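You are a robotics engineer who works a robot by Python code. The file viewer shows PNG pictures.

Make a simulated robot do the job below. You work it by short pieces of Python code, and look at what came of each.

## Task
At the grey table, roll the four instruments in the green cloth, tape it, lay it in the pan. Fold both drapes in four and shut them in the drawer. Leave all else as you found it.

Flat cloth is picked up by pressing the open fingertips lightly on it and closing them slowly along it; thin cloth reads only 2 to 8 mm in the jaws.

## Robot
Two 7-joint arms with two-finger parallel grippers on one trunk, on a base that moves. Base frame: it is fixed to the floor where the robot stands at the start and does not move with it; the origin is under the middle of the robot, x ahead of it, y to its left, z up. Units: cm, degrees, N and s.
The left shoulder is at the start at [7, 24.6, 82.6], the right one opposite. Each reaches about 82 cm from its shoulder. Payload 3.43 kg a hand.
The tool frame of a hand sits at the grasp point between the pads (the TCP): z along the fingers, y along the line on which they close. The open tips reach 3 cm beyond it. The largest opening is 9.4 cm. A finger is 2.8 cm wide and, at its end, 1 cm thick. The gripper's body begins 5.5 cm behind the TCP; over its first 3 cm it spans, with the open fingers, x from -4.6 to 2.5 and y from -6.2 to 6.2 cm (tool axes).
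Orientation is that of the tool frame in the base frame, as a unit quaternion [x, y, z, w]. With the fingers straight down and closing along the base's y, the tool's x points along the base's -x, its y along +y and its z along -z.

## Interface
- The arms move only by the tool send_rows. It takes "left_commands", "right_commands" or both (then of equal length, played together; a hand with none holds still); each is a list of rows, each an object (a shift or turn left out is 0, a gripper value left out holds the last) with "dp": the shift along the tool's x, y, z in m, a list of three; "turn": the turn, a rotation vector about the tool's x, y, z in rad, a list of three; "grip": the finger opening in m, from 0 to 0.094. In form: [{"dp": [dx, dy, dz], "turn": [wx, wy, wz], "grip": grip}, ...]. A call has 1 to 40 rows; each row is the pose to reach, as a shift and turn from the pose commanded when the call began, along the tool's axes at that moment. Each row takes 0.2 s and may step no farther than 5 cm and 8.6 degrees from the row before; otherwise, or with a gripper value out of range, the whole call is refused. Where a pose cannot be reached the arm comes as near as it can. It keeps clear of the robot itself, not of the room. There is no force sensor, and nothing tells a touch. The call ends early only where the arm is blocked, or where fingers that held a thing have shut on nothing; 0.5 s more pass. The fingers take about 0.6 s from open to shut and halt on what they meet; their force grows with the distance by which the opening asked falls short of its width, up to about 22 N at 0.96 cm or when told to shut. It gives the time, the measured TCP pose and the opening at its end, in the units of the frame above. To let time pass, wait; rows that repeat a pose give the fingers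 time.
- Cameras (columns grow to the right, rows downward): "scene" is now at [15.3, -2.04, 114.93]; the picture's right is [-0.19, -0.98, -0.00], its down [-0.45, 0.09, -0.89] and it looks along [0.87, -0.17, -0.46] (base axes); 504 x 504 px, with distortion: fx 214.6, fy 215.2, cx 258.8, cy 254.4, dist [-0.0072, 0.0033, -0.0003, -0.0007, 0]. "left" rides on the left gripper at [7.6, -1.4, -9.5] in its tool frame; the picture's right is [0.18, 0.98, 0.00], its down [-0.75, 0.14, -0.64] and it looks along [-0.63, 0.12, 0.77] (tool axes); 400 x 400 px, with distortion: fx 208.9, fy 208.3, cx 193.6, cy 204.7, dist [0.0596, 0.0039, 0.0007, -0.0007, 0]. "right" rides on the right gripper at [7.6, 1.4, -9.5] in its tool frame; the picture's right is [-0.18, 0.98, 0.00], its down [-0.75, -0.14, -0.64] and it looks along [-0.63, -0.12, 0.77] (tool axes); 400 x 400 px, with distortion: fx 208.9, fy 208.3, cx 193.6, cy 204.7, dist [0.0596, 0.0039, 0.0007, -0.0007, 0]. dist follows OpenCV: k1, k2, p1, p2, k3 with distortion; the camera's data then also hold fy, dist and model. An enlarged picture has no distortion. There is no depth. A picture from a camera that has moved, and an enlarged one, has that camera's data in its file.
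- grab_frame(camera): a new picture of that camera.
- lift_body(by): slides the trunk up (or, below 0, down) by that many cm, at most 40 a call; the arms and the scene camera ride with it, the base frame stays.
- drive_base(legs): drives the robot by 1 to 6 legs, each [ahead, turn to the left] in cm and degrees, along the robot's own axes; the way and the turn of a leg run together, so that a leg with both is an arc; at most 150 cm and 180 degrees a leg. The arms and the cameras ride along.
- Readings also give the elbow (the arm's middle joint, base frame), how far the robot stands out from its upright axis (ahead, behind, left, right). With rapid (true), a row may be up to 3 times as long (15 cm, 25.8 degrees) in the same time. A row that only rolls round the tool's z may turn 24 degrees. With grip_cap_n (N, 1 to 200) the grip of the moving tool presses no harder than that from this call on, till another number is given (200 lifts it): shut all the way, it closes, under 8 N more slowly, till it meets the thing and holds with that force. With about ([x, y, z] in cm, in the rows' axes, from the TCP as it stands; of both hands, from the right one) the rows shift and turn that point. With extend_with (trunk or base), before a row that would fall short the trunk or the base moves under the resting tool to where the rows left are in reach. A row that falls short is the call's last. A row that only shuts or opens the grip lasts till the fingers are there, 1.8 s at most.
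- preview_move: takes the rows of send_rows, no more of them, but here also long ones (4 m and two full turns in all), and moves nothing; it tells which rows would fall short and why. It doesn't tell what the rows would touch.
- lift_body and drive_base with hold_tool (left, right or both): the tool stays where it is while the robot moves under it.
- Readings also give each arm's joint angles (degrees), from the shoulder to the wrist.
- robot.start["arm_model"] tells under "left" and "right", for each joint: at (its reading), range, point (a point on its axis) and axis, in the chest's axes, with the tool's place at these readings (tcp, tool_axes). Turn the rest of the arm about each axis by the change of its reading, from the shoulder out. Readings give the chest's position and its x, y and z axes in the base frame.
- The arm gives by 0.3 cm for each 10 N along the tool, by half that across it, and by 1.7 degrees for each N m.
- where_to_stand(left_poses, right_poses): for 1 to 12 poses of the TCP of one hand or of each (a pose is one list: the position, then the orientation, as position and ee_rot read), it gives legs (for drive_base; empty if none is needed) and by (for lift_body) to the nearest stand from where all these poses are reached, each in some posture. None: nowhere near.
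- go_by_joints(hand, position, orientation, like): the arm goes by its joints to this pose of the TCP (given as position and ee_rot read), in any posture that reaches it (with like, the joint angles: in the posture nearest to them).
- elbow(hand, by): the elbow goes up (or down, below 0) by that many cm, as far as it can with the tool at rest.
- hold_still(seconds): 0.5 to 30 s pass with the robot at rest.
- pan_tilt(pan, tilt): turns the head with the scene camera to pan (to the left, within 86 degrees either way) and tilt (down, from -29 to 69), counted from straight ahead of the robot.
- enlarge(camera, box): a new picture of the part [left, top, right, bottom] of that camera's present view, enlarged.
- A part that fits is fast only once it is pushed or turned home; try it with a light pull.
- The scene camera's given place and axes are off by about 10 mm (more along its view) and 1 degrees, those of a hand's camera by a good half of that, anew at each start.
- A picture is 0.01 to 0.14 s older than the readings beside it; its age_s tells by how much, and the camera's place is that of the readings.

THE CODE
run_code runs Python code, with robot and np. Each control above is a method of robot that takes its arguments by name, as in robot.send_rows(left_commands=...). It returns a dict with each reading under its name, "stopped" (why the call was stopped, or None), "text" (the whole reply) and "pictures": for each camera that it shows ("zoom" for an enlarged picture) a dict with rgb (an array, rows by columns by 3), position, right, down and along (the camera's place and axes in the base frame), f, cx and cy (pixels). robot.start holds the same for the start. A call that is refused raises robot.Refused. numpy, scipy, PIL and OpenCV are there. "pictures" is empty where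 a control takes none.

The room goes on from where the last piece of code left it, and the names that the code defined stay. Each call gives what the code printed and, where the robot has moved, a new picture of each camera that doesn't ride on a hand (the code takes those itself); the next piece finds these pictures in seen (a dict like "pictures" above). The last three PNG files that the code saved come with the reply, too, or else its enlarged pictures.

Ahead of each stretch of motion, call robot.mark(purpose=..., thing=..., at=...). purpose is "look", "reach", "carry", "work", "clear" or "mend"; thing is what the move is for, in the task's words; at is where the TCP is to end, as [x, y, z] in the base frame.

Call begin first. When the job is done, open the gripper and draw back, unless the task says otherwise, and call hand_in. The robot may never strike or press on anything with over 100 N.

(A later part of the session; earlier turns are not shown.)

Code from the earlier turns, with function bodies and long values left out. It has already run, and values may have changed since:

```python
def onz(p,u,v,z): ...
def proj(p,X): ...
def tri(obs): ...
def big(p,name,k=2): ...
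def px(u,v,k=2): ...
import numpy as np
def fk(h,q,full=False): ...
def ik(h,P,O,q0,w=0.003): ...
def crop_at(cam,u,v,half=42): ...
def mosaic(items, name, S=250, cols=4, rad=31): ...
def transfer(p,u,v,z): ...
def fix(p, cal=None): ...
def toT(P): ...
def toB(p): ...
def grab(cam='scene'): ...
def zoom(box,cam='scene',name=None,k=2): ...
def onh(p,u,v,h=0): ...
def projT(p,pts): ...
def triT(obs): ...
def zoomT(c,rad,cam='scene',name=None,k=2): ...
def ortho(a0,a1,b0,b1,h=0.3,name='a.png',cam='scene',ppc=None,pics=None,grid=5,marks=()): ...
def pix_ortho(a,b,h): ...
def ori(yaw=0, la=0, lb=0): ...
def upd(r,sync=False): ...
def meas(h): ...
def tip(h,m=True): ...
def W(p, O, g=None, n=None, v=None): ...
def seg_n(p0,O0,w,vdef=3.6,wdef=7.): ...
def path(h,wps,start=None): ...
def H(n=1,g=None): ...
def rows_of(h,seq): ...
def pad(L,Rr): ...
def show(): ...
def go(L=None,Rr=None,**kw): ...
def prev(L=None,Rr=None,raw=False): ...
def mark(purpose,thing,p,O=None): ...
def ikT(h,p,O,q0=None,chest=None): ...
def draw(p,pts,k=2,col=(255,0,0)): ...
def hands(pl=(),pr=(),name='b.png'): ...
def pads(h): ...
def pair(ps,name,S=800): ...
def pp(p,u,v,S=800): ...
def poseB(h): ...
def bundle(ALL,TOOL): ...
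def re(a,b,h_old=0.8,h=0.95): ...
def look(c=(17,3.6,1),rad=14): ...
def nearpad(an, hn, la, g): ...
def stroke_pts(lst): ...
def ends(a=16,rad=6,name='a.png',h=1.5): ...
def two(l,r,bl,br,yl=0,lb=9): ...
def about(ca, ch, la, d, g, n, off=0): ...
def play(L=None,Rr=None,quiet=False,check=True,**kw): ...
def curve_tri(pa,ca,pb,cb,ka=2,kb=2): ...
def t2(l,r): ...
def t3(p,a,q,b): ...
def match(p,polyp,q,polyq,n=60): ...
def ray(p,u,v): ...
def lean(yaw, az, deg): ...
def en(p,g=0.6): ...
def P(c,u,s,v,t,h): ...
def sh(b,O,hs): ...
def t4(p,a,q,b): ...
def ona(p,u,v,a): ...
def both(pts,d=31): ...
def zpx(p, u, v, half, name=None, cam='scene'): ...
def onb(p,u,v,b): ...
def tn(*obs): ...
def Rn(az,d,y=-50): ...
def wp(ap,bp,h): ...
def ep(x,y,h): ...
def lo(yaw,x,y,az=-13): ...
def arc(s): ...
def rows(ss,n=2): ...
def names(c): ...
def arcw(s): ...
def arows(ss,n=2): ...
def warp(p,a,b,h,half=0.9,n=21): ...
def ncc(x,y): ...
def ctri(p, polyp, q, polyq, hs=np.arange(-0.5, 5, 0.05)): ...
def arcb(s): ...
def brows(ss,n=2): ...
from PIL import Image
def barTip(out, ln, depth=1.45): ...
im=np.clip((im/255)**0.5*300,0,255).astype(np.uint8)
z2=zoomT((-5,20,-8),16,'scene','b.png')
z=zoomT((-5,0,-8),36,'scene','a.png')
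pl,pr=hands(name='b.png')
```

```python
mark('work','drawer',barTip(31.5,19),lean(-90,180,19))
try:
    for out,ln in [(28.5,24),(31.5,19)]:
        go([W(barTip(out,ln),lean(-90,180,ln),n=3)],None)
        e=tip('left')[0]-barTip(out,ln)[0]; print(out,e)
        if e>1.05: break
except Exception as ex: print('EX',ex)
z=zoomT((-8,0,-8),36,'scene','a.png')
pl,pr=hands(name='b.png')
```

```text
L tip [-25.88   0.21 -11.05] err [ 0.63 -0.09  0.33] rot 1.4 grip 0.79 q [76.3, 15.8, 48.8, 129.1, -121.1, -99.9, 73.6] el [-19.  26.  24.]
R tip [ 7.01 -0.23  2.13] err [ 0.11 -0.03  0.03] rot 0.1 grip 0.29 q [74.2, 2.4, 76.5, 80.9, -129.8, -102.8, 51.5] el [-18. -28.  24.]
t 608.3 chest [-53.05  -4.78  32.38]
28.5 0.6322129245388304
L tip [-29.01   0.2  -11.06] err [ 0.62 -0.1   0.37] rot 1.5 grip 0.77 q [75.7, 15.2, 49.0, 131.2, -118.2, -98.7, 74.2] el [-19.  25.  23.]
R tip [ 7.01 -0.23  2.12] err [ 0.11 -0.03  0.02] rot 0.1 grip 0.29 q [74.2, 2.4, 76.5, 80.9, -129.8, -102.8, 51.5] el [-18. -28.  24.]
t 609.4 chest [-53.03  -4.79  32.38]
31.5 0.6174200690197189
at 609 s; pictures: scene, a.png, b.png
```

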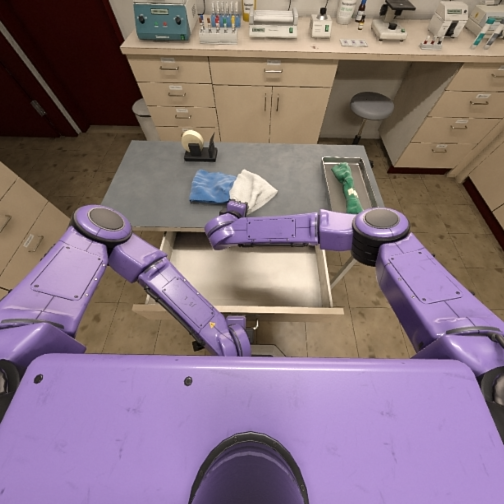

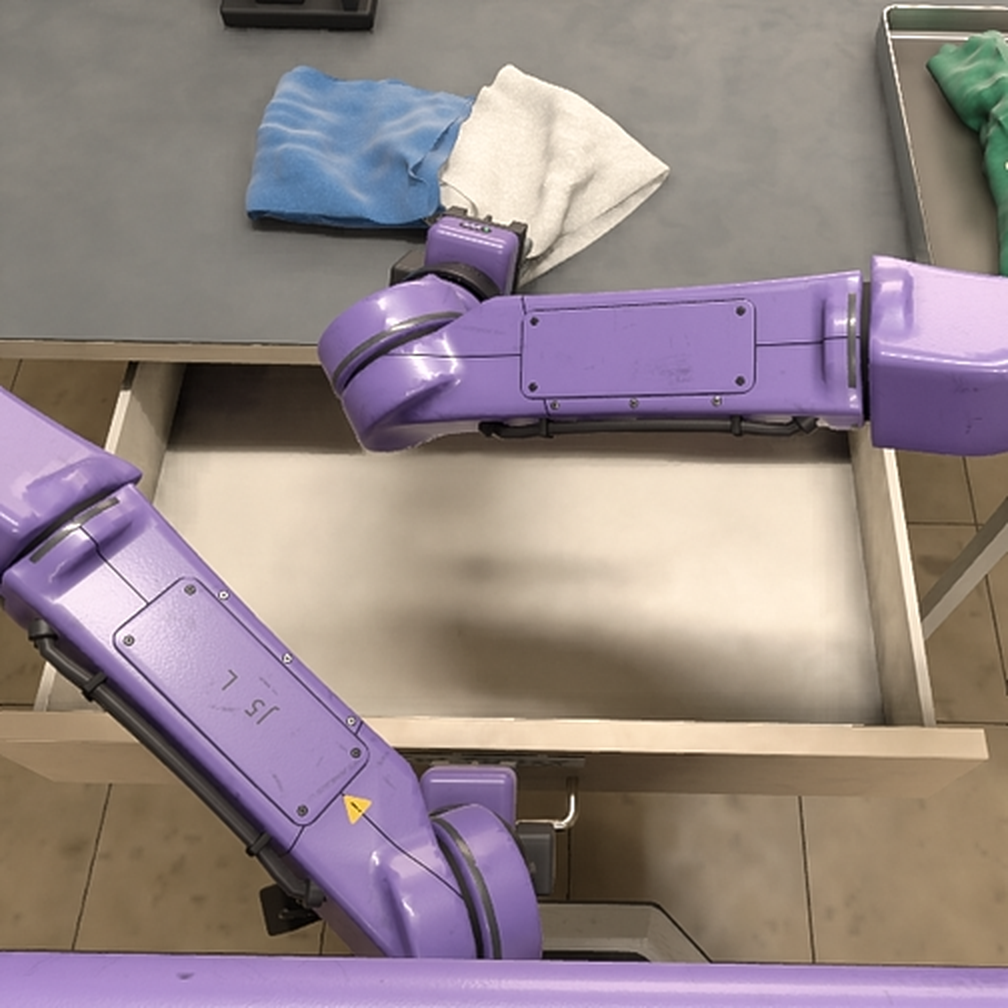

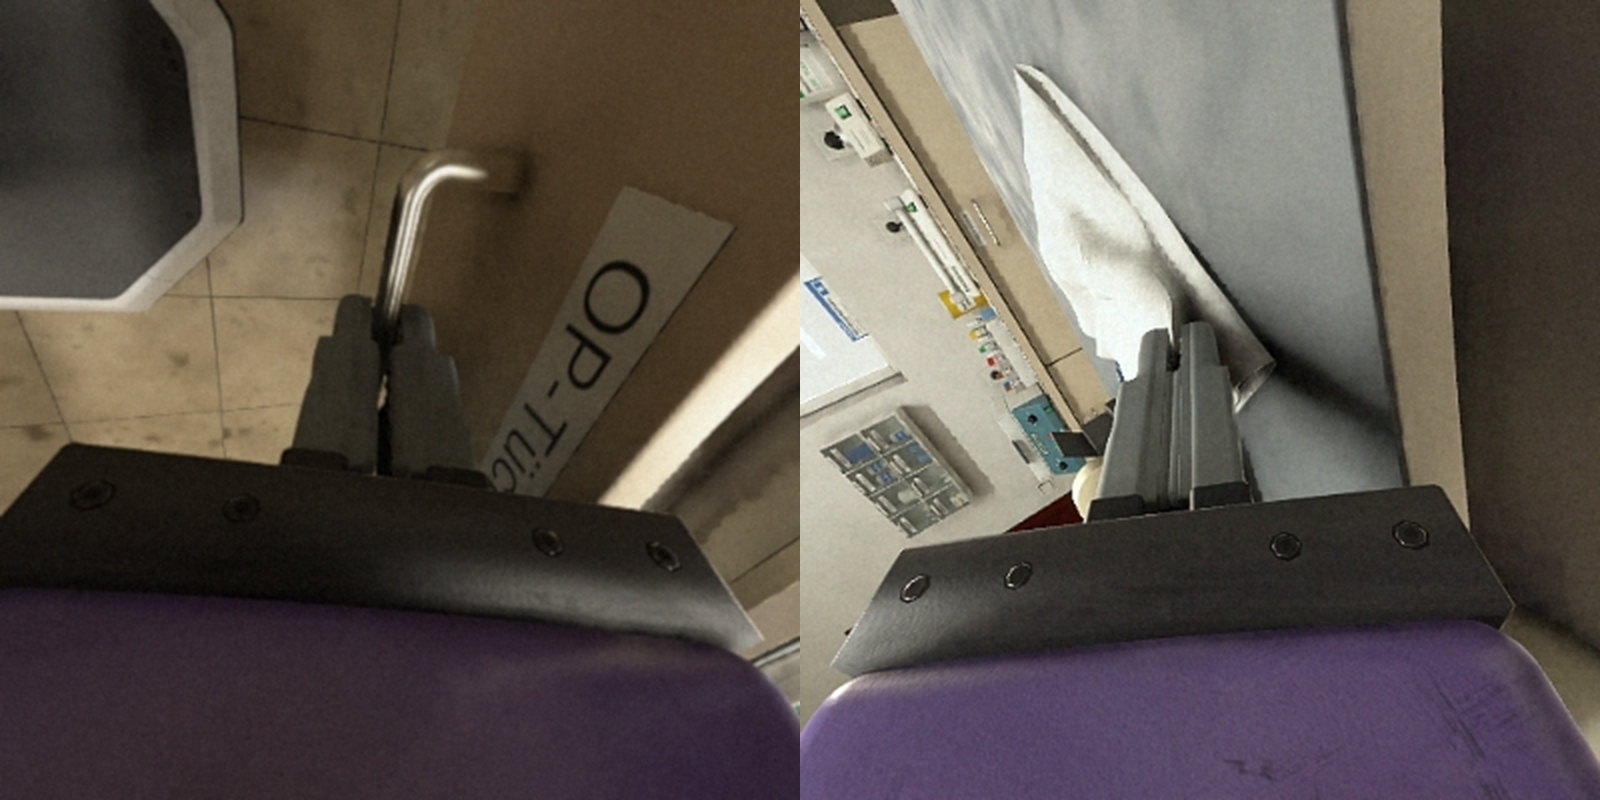

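```python
z2=zoomT((3,20,-9),9,'scene',None)
im=z2['rgb'].astype(float)
im=np.clip((im/255)**0.6*300,0,255).astype(np.uint8)
Image.fromarray(im).resize((1000,1000)).save('c.png')
print(prev([W(barTip(34.5,15),lean(-90,180,15),n=3)],None)['text'][:600])
print([np.round(onh(z,u/2,v/2,-3.2),1) for u,v in [(985,729),(987,758),(500,719)]])
```

```text
3 rows: every row is in reach
every row is in reach
[array([-24.8, -30. ,  -3.2]), array([-26.5, -29.8,  -3.2]), array([-24.8,  -0.9,  -3.2])]
at 609 s; pictures: scene, c.png
```

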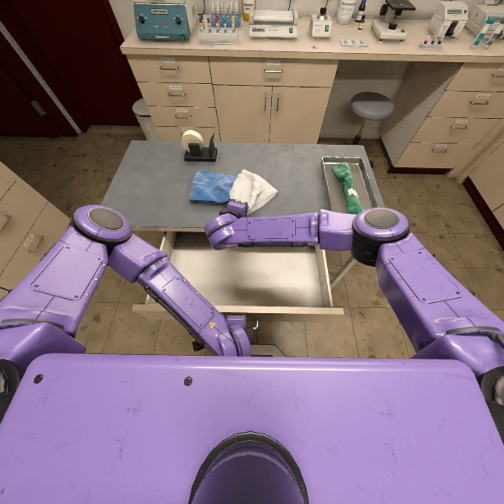

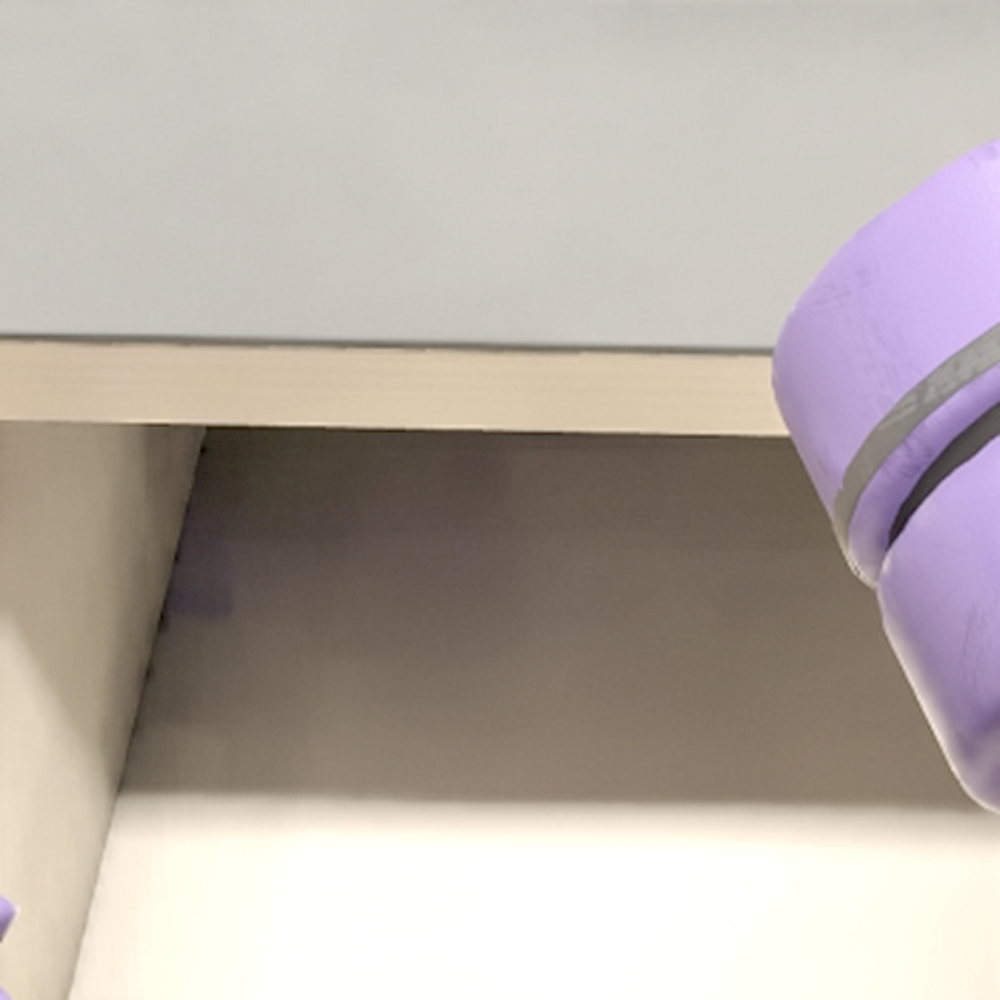

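```python
mark('work','drawer',barTip(34.3,15),lean(-90,180,15))
try:
    go([W(barTip(34.3,15),lean(-90,180,15),n=4)],None)
    e=tip('left')[0]-barTip(34.3,15)[0]; print(e)
except Exception as ex: print('EX',ex)
z=zoomT((-8,0,-8),36,'scene','a.png')
pl,pr=hands(name='b.png')
```

```text
L tip [-31.18   0.2  -11.06] err [ 1.34 -0.1   0.39] rot 2.4 grip 0.77 q [74.2, 14.8, 49.2, 132.6, -116.8, -99.3, 75.3] el [-19.  25.  23.]
R tip [ 7.21 -0.23  1.98] err [ 0.31 -0.03 -0.12] rot 0.1 grip 0.29 q [74.1, 2.4, 76.5, 80.8, -129.9, -102.8, 51.5] el [-18. -28.  24.]
t 610.6 chest [-52.77  -4.78  32.41]
1.343257051642265
at 611 s; pictures: scene, a.png, b.png
```

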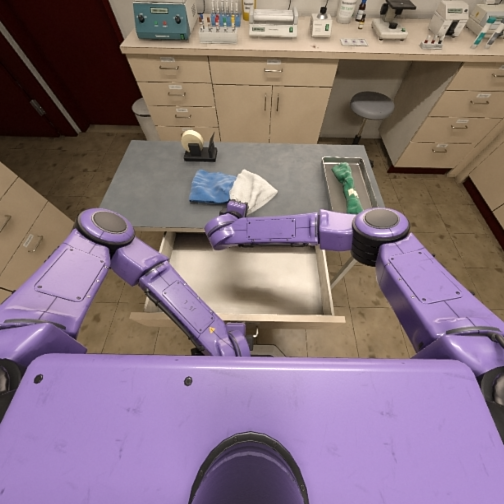

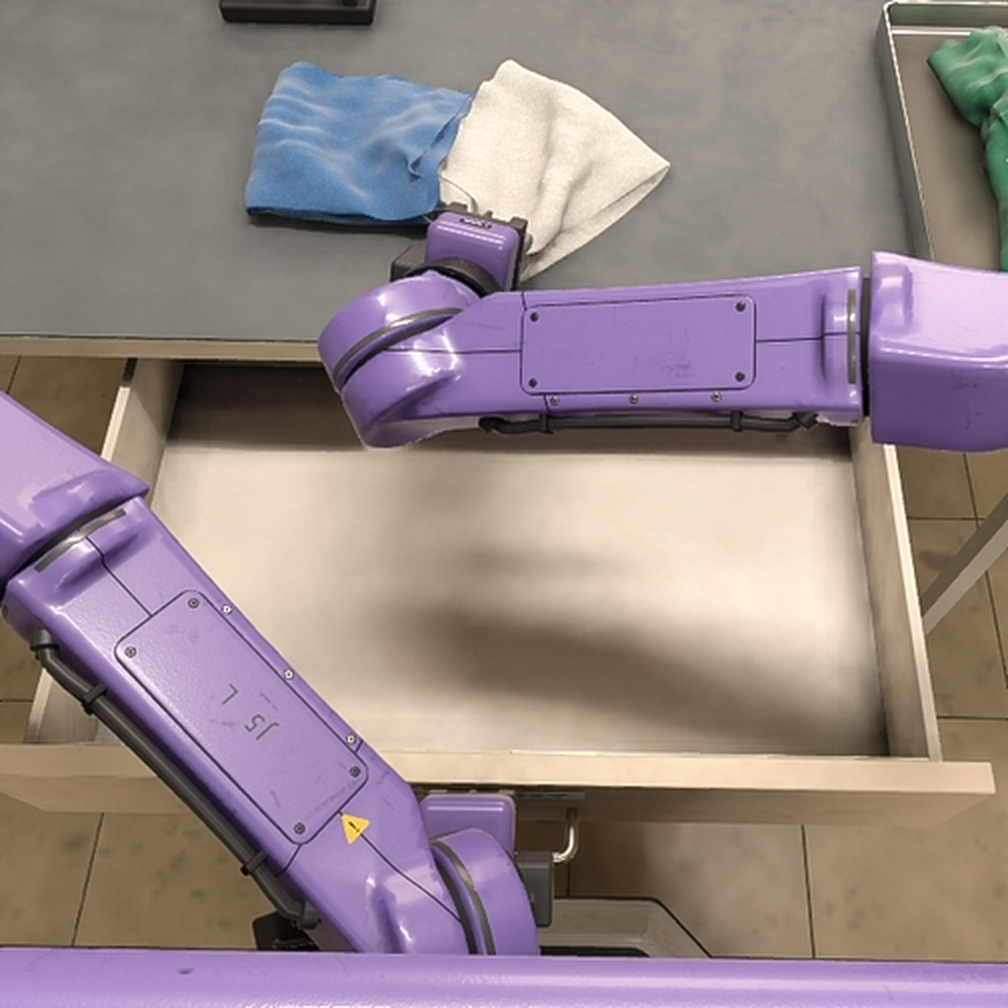

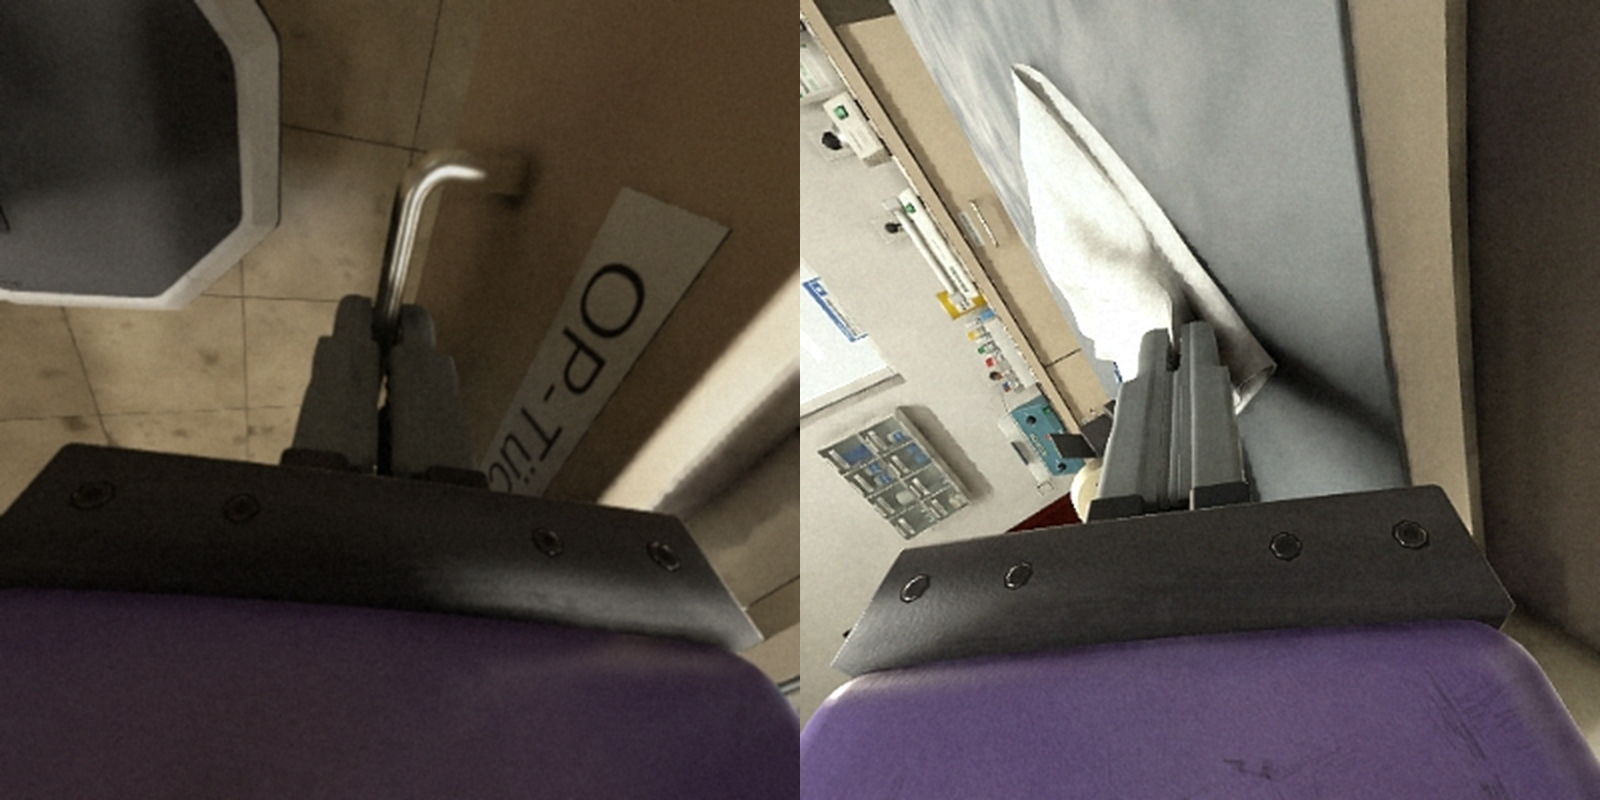

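```python
print([np.round(onh(z,u/2,v/2,-3.2),1) for u,v in [(991,763),(993,792),(500,752)]])
# rail extent from the hand camera
def ontool(p,u,v,h,zt=-5.5):
    d=np.array(p['along'])+ (u-p['cx'])/p['f']*np.array(p['right'])+(v-p['cy'])/p['f']*np.array(p['down'])
    return d
from scipy.spatial.transform import Rotation as Rot_
cam_r=np.array([0.18,0.98,0.0]);cam_d=np.array([-0.75,0.14,-0.64]);cam_a=np.array([-0.63,0.12,0.77]);cam_p=np.array([7.6,-1.4,-9.5])
import cv2
K=np.array([[208.9,0,193.6],[0,208.3,204.7],[0,0,1]]);D=np.array([0.0596,0.0039,0.0007,-0.0007,0])
for u,v in [(75,445),(685,515),(762,640),(283,450),(487,478)]:
    x,y=cv2.undistortPoints(np.array([[[u/2,v/2]]],float),K,D)[0,0]
    d=cam_a+x*cam_r+y*cam_d
    print((u,v),np.round(cam_p+d*(-5.5-cam_p[2])/d[2],1))
OV=ori(-90)
for p in [(17.3,12,0.4),(16.5,12,0.4),(17.3,12,3)]:
    q,err,el=ikT('left',p,OV); print(p,np.round(q),np.round(err,2),np.round(el))
O15=lean(-90,180,15)
L=[W(barTip(33.1,15),O15,n=1),H(1,g=2.2),W((-32.2,0.6,-6.5),O15,n=2),W((-31,5,1),lean(-90,170,10),n=3),W((-20,15,6),lean(-90,120,8),g=3,n=4),W((2,16,7),lean(-90,150,8),n=6),W((14,12.5,4),OV,n=4),W((17.3,12,2.6),OV,n=2)]
print(prev(L,None)['text'][:1200])
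```

```text
[array([-26.9, -29.9,  -3.2]), array([-28.6, -29.8,  -3.2]), array([-26.9,  -1.1,  -3.2])]
(75, 445) [ 3.  -4.6 -5.5]
(685, 515) [ 3.1  4.  -5.5]
(762, 640) [-0.3  8.  -5.5]
(283, 450) [ 3.4 -2.  -5.5]
(487, 478) [ 3.3  0.9 -5.5]
(17.3, 12, 0.4) [ 81.  -1.  88.  11. -61. -95. -49.] 1.46 [-17.  16.  28.]
(16.5, 12, 0.4) [ 81.  -1.  92.  11. -65. -97. -48.] 0.79 [-17.  16.  28.]
(17.3, 12, 3) [ 83.  -1.  91.  11. -62. -99. -47.] 1.16 [-17.  16.  29.]
23 rows: left hand would fall short: row 4, 5, 6, 7, 8, 9, 10, 11, 12, 13, 14, 15, 16, 17, 18, 19, 20, 21, 22, 23 (row 4: the arm would meet the robot's body; short by 2.5 cm and 0.0 degrees; no clear posture reaches the last pose from here; it does with the base 10.0 cm ahead and 0.0 to the left; it does with the tool turned by [-6.0, -29.0, 0.0] degrees about the base axes; with extend_with the robot looks for a place from which the rows are in reach)
left hand would fall short: row 4, 5, 6, 7, 8, 9, 10, 11, 12, 13, 14, 15, 16, 17, 18, 19, 20, 21, 22, 23 (row 4: the arm would meet the robot's body; short by 2.5 cm and 0.0 degrees; no clear posture reaches the last pose from here; it does with the base 10.0 cm ahead and 0.0 to the left; it does with the tool turned by [-6.0, -29.0, 0.0] degrees about the base axes; with extend_with the robot looks for a place from which the rows are in reach)
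at 611 s; pictures: scene
```

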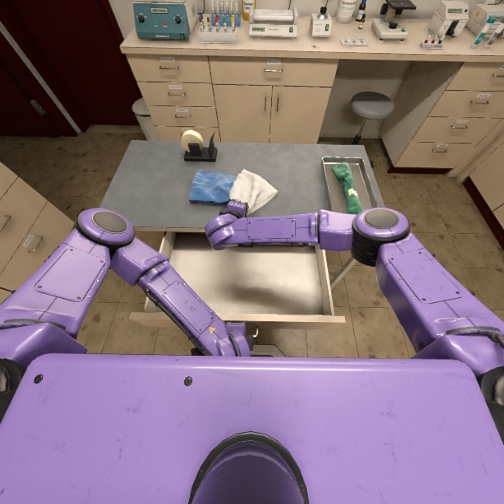

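```python
OP=lean(-90,180,12)
L=[W(barTip(33.1,15),O15,n=1),H(1,g=2.2),W((-31.5,0.3,-9.0),lean(-90,180,8),n=2),W((-31.7,0.8,-5.5),lean(-90,180,2),n=1),W((-31.3,3,-1.2),lean(-90,0,3),n=2),W((-27,8,2),lean(-90,40,4),n=2),W((-18,16,5),lean(-90,100,8),g=1.0,n=3),W((2,16.5,6.5),lean(-90,150,12),g=0,n=5),W((13,13,4.5),OP,n=3),W((16.3,12.3,3.0),OP,n=2)]
print(prev(L,None)['text'][:1200])
q,err,el=ikT('left',(16.3,12.3,0.55),OP); print(np.round(q),np.round(err,2),np.round(el))
```

```text
22 rows: left hand would fall short: row 8, 9, 10 (row 8: joint 4 at its end (1 is at the shoulder); short by 1.3 cm and 1.0 degrees; another posture of the arm reaches the last pose; with extend_with the robot looks for a place from which the rows are in reach)
left hand would fall short: row 8, 9, 10 (row 8: joint 4 at its end (1 is at the shoulder); short by 1.3 cm and 1.0 degrees; another posture of the arm reaches the last pose; with extend_with the robot looks for a place from which the rows are in reach)
[ 79.  20.  92.  51. -79. -85. -33.] 0.01 [-18.  27.  27.]
at 611 s; pictures: scene
```

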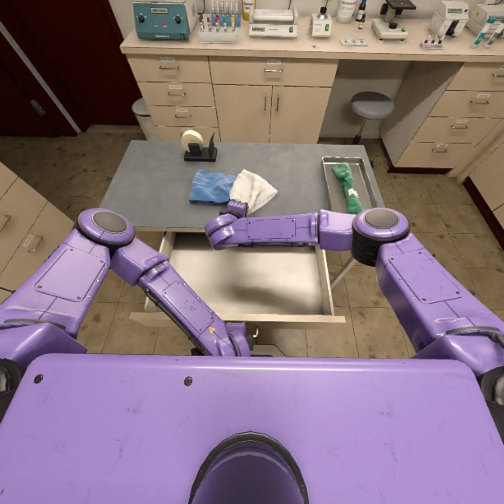

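```python
for mid in ([W((-31.3,1.5,-1.6),lean(-90,0,4),n=2),W((-27,6.5,-0.8),lean(-90,0,6),n=2),W((-18,15,2),lean(-90,60,6),g=1.0,n=3)],
            [W((-31.3,1.5,-1.6),lean(-90,0,6),n=2),W((-27,8,-0.8),lean(-90,0,10),n=2),W((-18,16,2),lean(-90,30,8),g=1.0,n=3)]):
    L=[W(barTip(33.1,15),O15,n=1),H(1,g=2.2),W((-31.5,0.3,-9.0),lean(-90,180,8),n=2),W((-31.7,0.5,-5.5),lean(-90,180,2),n=1)]+mid+[W((0,16.5,5.5),lean(-90,150,10),g=0,n=5),W((13,13,4.5),OP,n=3),W((16.3,12.3,3.0),OP,n=2)]
    t=prev(L,None)['text']; print(t[:500]); 
    if 'every row is in reach' in t: break
```

```text
22 rows: every row is in reach
every row is in reach
at 611 s; pictures: scene
```

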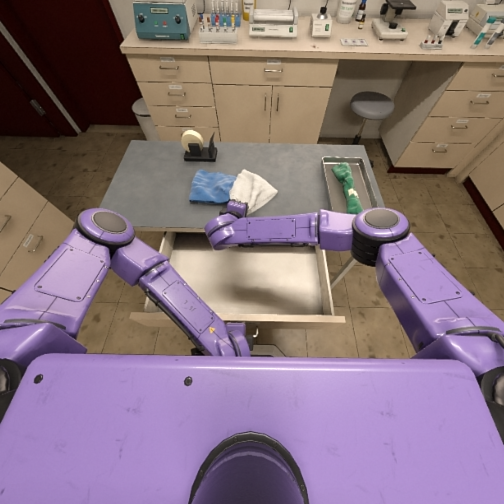

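```python
try:
    mark('clear','drawer handle',(-31.3,1.5,-1.6),lean(-90,0,4))
    go(L[:5],None)
    mark('reach','blue drape',(16.3,12.3,3.0),OP)
    go(L[5:],None)
except Exception as ex: print('EX',ex)
z=zoomT((8,3,0),26,'scene','a.png')
pl,pr=hands(name='b.png')
```

```text
L tip [-31.38   1.5   -1.5 ] err [-0.08  0.    0.1 ] rot 0.3 grip 2.18 q [88.6, 29.7, 64.3, 139.9, -82.7, -86.5, 47.4] el [-20.  32.  31.]
R tip [ 6.93 -0.23  2.21] err [ 0.03 -0.03  0.11] rot 0.2 grip 0.29 q [74.1, 2.4, 76.5, 80.8, -129.9, -102.7, 51.5] el [-18. -28.  24.]
t 612.8 chest [-53.15  -4.79  32.47]
L tip [16.25 12.32  3.07] err [-0.05  0.02  0.07] rot 0.1 grip 0.0 q [88.6, 19.4, 77.3, 51.2, -65.9, -81.5, -33.8] el [-18.  27.  31.]
R tip [ 6.93 -0.24  2.19] err [ 0.03 -0.04  0.09] rot 0.2 grip 0.29 q [73.8, 2.7, 77.6, 81.3, -130.1, -103.4, 51.0] el [-18. -28.  23.]
t 616.4 chest [-53.15  -4.8   32.05]
at 616 s; pictures: scene, a.png, b.png
```

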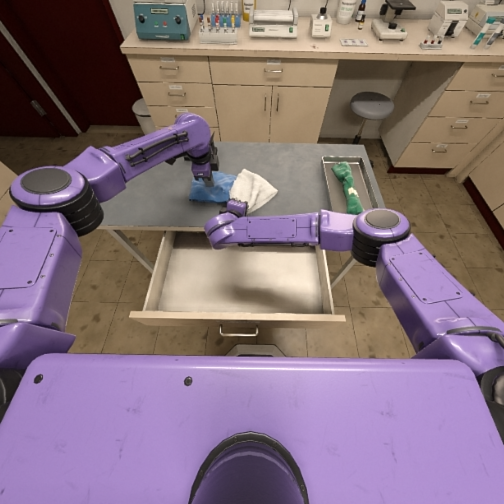

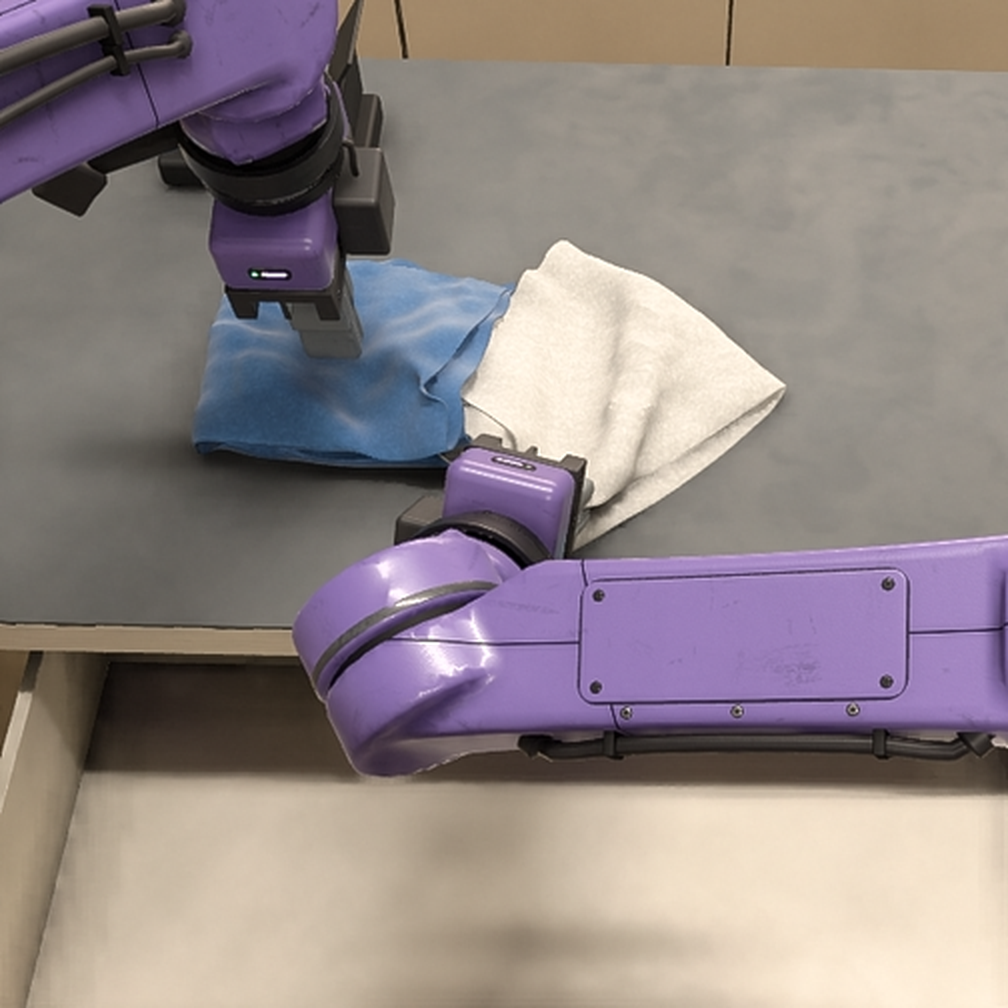

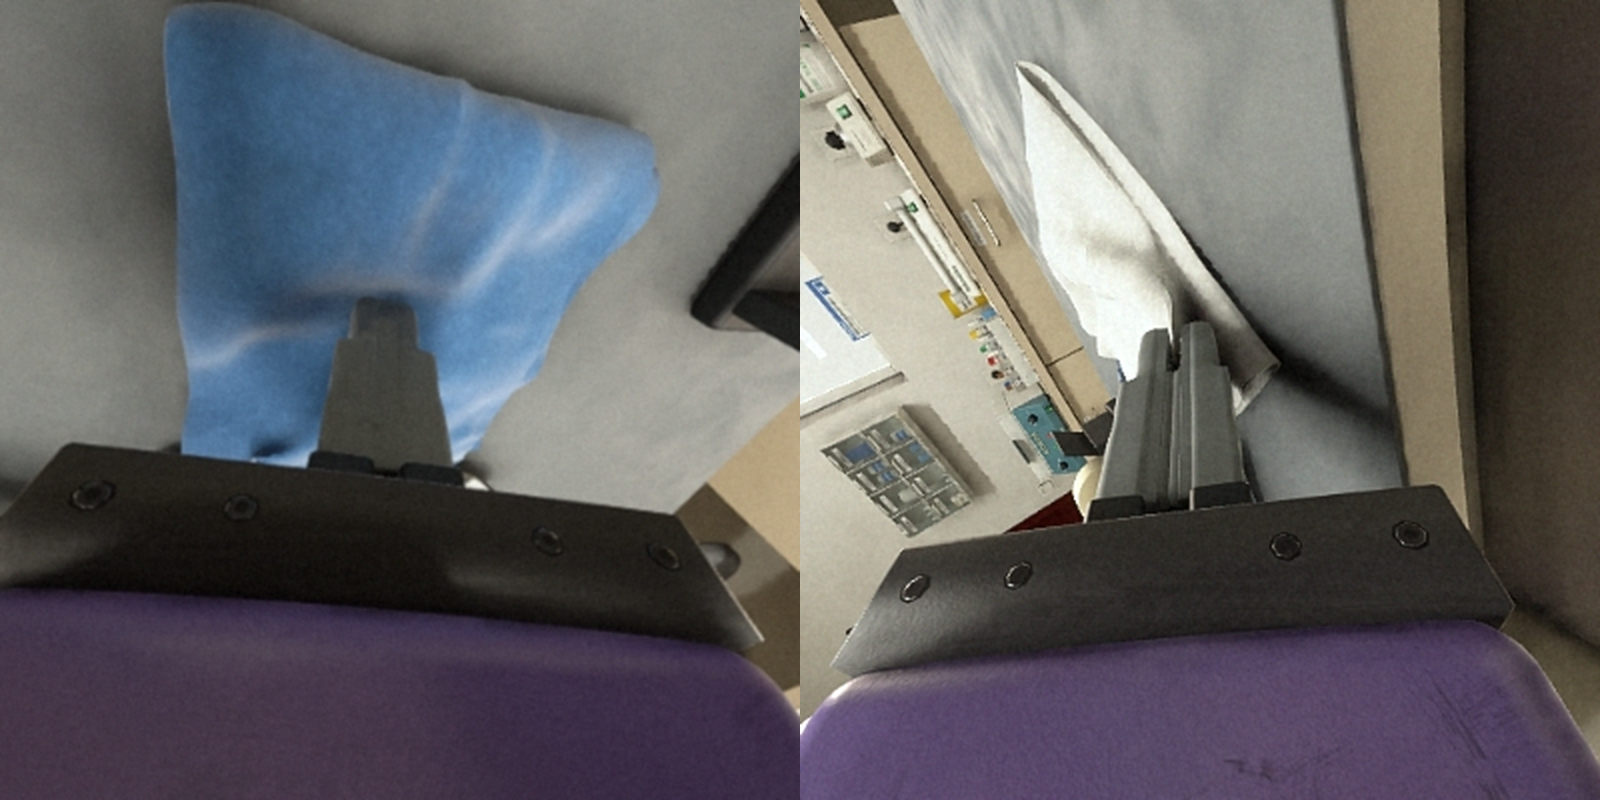

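```python
try:
    mark('reach','blue drape',(16.2,11.6,0.5),OP)
    go([W((16.2,11.6,1.3),OP,n=2),W((16.2,11.6,0.5),OP,n=2)],None)
    mark('carry','both drapes',(11.7,11.6,0.5),OP)
    go([W((11.7,11.6,0.5),OP,n=6)],[W((3.6,-0.5,2.1),lean(80,170,56),n=6)])
except Exception as ex: print('EX',ex)
z=zoomT((11,3,0),20,'scene','a.png')
pl,pr=hands(name='b.png')
```

```text
L tip [16.13 11.57  0.61] err [-0.07 -0.03  0.11] rot 0.2 grip 0.0 q [86.5, 17.7, 75.9, 49.4, -67.1, -78.2, -34.5] el [-18.  26.  30.]
R tip [ 6.93 -0.24  2.19] err [ 0.03 -0.04  0.09] rot 0.2 grip 0.29 q [73.7, 2.7, 77.6, 81.3, -130.1, -103.4, 51.0] el [-18. -28.  23.]
t 617.7 chest [-53.16  -4.81  32.05]
L tip [11.67 11.62  0.64] err [-0.03  0.02  0.14] rot 0.2 grip 0.0 q [89.0, 27.3, 74.2, 69.1, -71.8, -77.4, -24.0] el [-19.  31.  31.]
R tip [ 3.6  -0.6   2.21] err [-0.   -0.1   0.11] rot 0.4 grip 0.29 q [73.1, 5.0, 77.9, 88.7, -126.5, -109.9, 55.0] el [-18. -29.  23.]
t 619.4 chest [-53.17  -4.8   32.12]
at 619 s; pictures: scene, a.png, b.png
```

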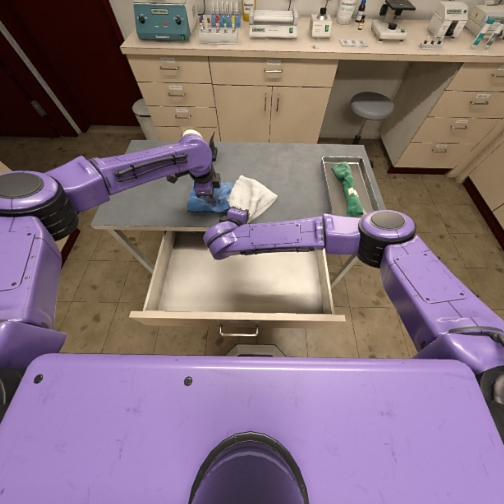

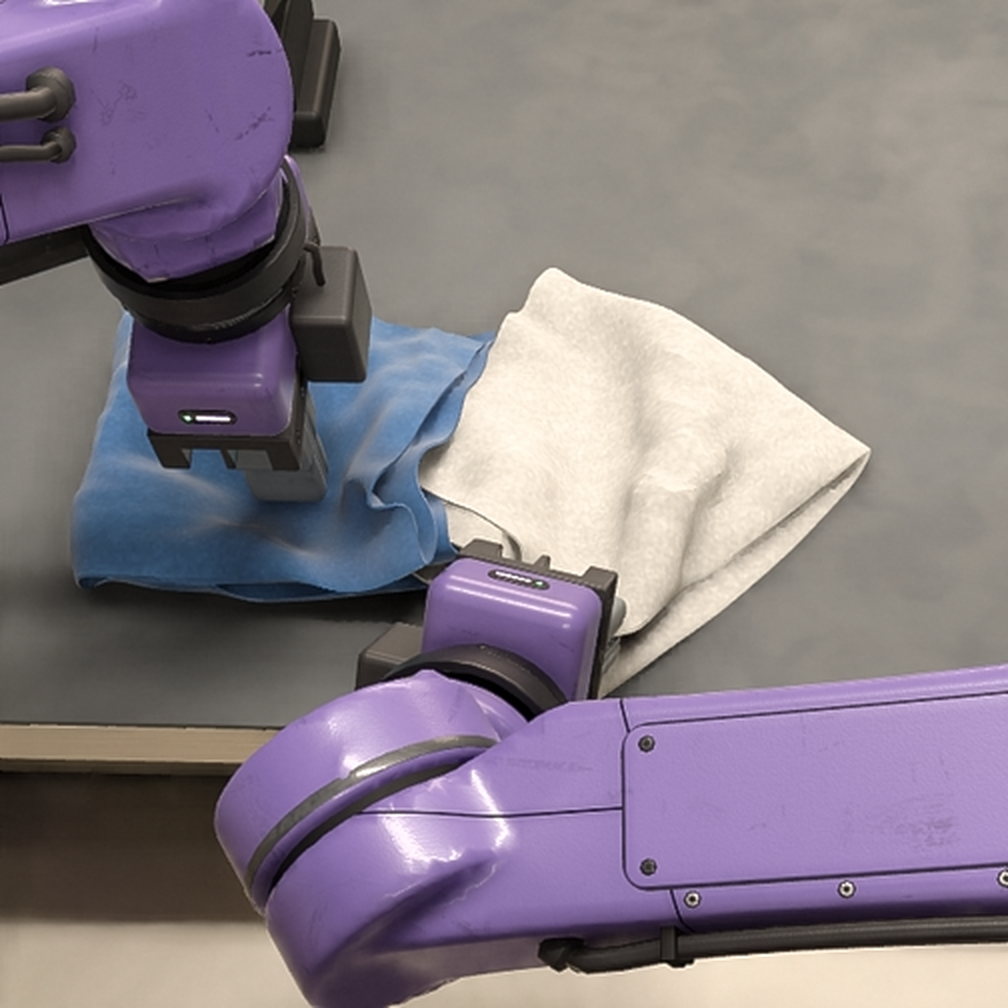

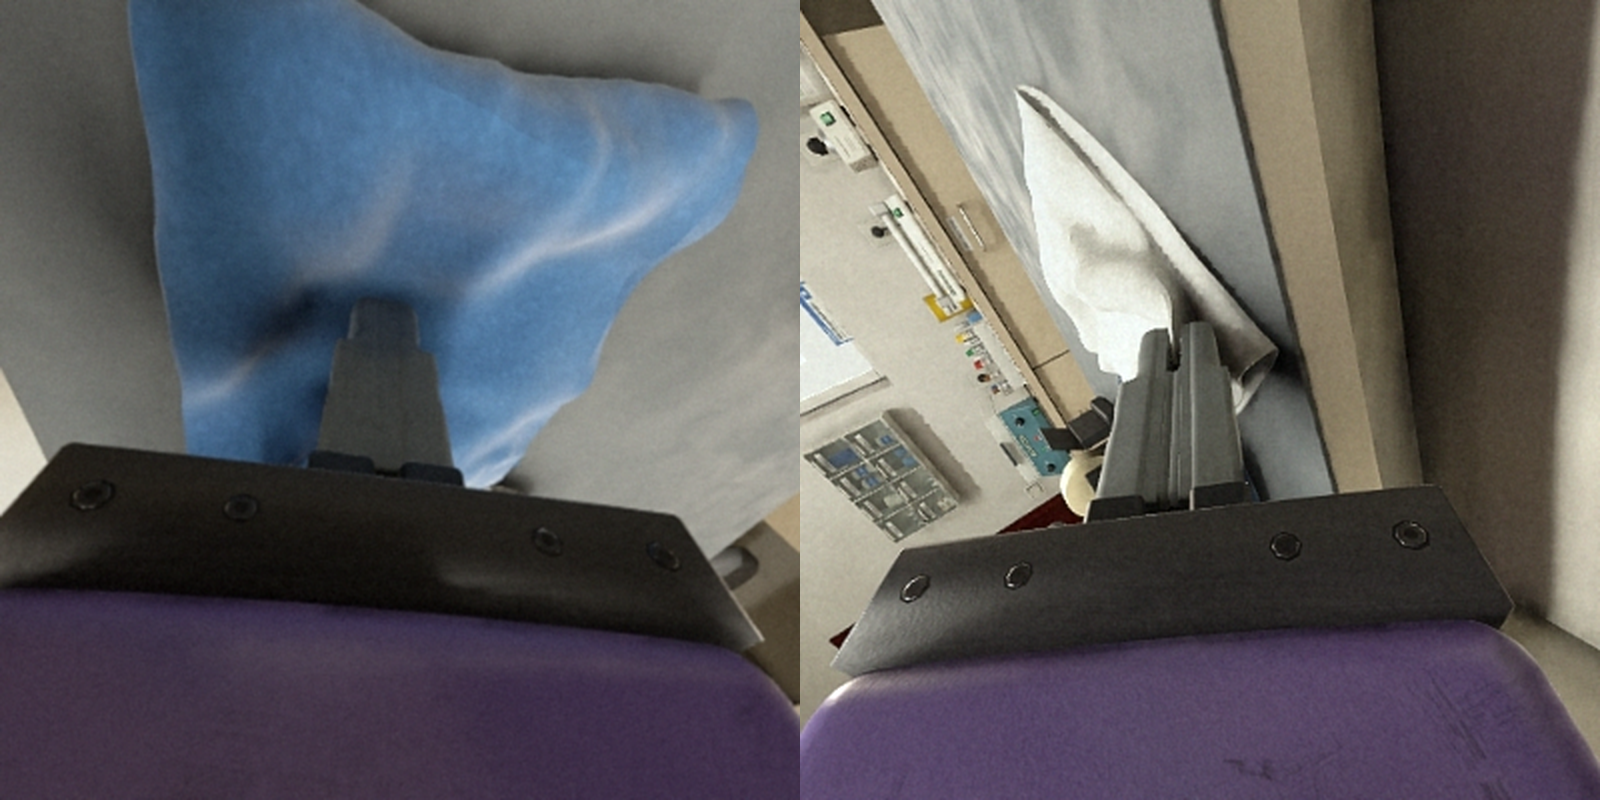

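```python
o=ortho(-6,28,-18,24,0.4,'a.png')
print([np.round(onh(pr,(u-800)/2,v/2,0.8),1) for u,v in [(1278,352),(1020,88)]])
```

```text
a.png: a=28-y/29.41, b=24-x/29.41
[array([-0.2, -0.7,  0.8]), array([ 13. , -11.3,   0.8])]
at 619 s; pictures: a.png
```

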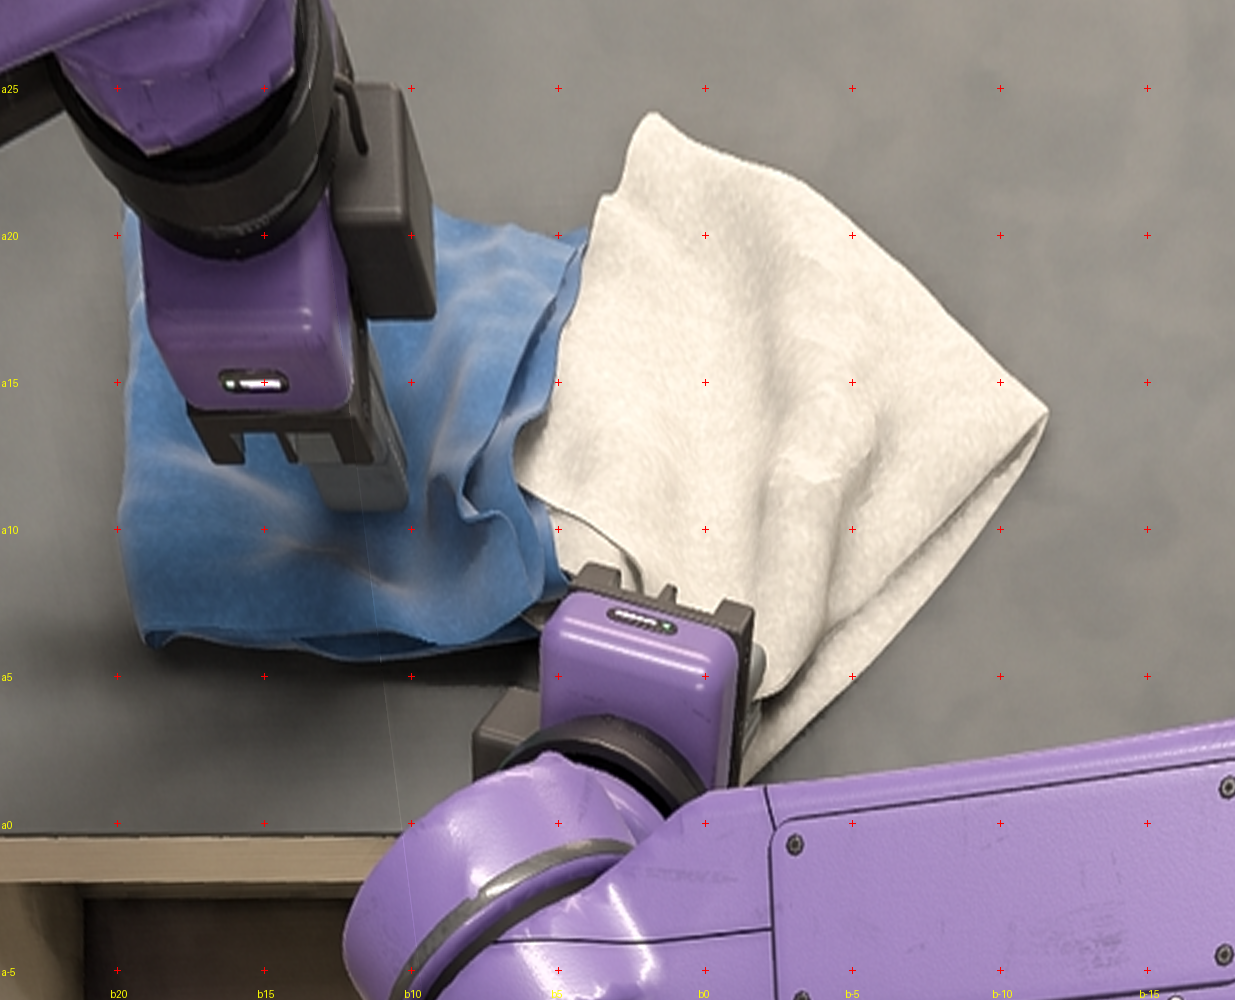

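```python
print(robot.start['arm_model']['right']['range'])
O2=lean(95,188,55)
Lm=[W((6.3,11.6,0.5),OP,n=7)];Rm=[W((-0.7,-0.9,1.9),O2,n=7)]
print(prev(Lm,Rm)['text'][:600])
for ln in (55,65,75):
  for az in (180,195,210):
    q,err,el=ikT('right',(-1,-1,-0.3),lean(az-90,az,ln)); print(ln,az,np.round(q),np.round(err,2),np.round(el))
```

```text
[[-66.0, 170.0], [-23.0, 147.0], [-147.0, 147.0], [2.0, 144.0], [-164.0, 164.0], [-164.0, 164.0], [-172.0, 172.0]]
7 rows: every row is in reach
every row is in reach
55 180 [  75.   12.   71.  102. -133. -102.   50.] 0.0 [-18. -33.  24.]
55 195 [  83.   19.   63.  109. -145.  -78.   32.] 0.0 [-18. -36.  28.]
55 210 [  92.   24.   55.  111. -157.  -51.   18.] 0.0 [-19. -39.  31.]
65 180 [  74.   10.   66.  101. -142. -108.   58.] 0.0 [-19. -32.  23.]
65 195 [  85.   16.   55.  109. -157.  -82.   44.] 0.0 [-18. -35.  28.]
65 210 [  23.   29.  122.  111. -164.  -48.  -52.] 0.03 [-34. -41.   8.]
75 180 [  71.    7.   61.   97. -149. -114.   66.] 0.0 [-19. -30.  21.]
75 195 [  87.   11.   46.  107. -164.  -89.   57.] 0.0 [-17. -33.  29.]
75 210 [ 114.  -23.   15.  110. -164.  -82.   93.] 2.42 [-21. -17.  40.]
at 619 s; pictures: scene
```

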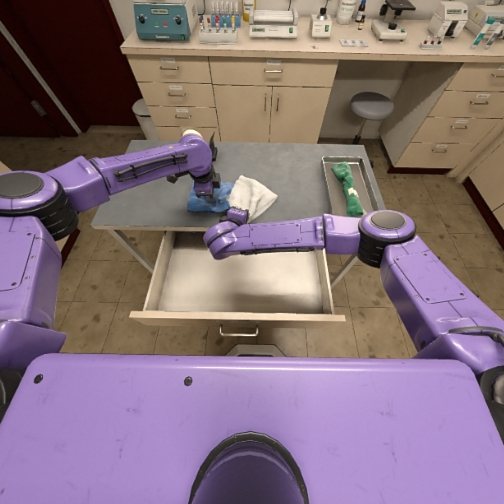

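```python
O2=lean(92,183,57)
Lm=[W((6.3,11.6,0.5),OP,n=7)];Rm=[W((-0.7,-0.9,1.8),O2,n=7)]
try:
    mark('carry','both drapes',(6.3,11.6,0.5),OP)
    go(Lm,Rm)
except Exception as ex: print('EX',ex)
o=ortho(-10,24,-18,24,0.4,'a.png')
pl,pr=hands(name='b.png')
e=robot.enlarge(camera='right',box=[110,30,310,250])
Image.fromarray(e['pictures']['zoom']['rgb']).resize((1000,1100)).save('c.png')
```

```text
L tip [ 6.28 11.58  0.61] err [-0.02 -0.02  0.11] rot 0.2 grip 0.0 q [91.0, 35.4, 72.1, 86.4, -76.4, -77.1, -14.1] el [-21.  34.  32.]
R tip [-0.71 -0.96  1.84] err [-0.01 -0.06  0.04] rot 0.3 grip 0.29 q [76.8, 14.2, 70.8, 105.5, -135.8, -99.9, 47.2] el [-18. -34.  25.]
t 621.3 chest [-53.15  -4.8   32.36]
a.png: a=24-y/29.41, b=24-x/29.41
at 621 s; pictures: scene, a.png, b.png, c.png
```

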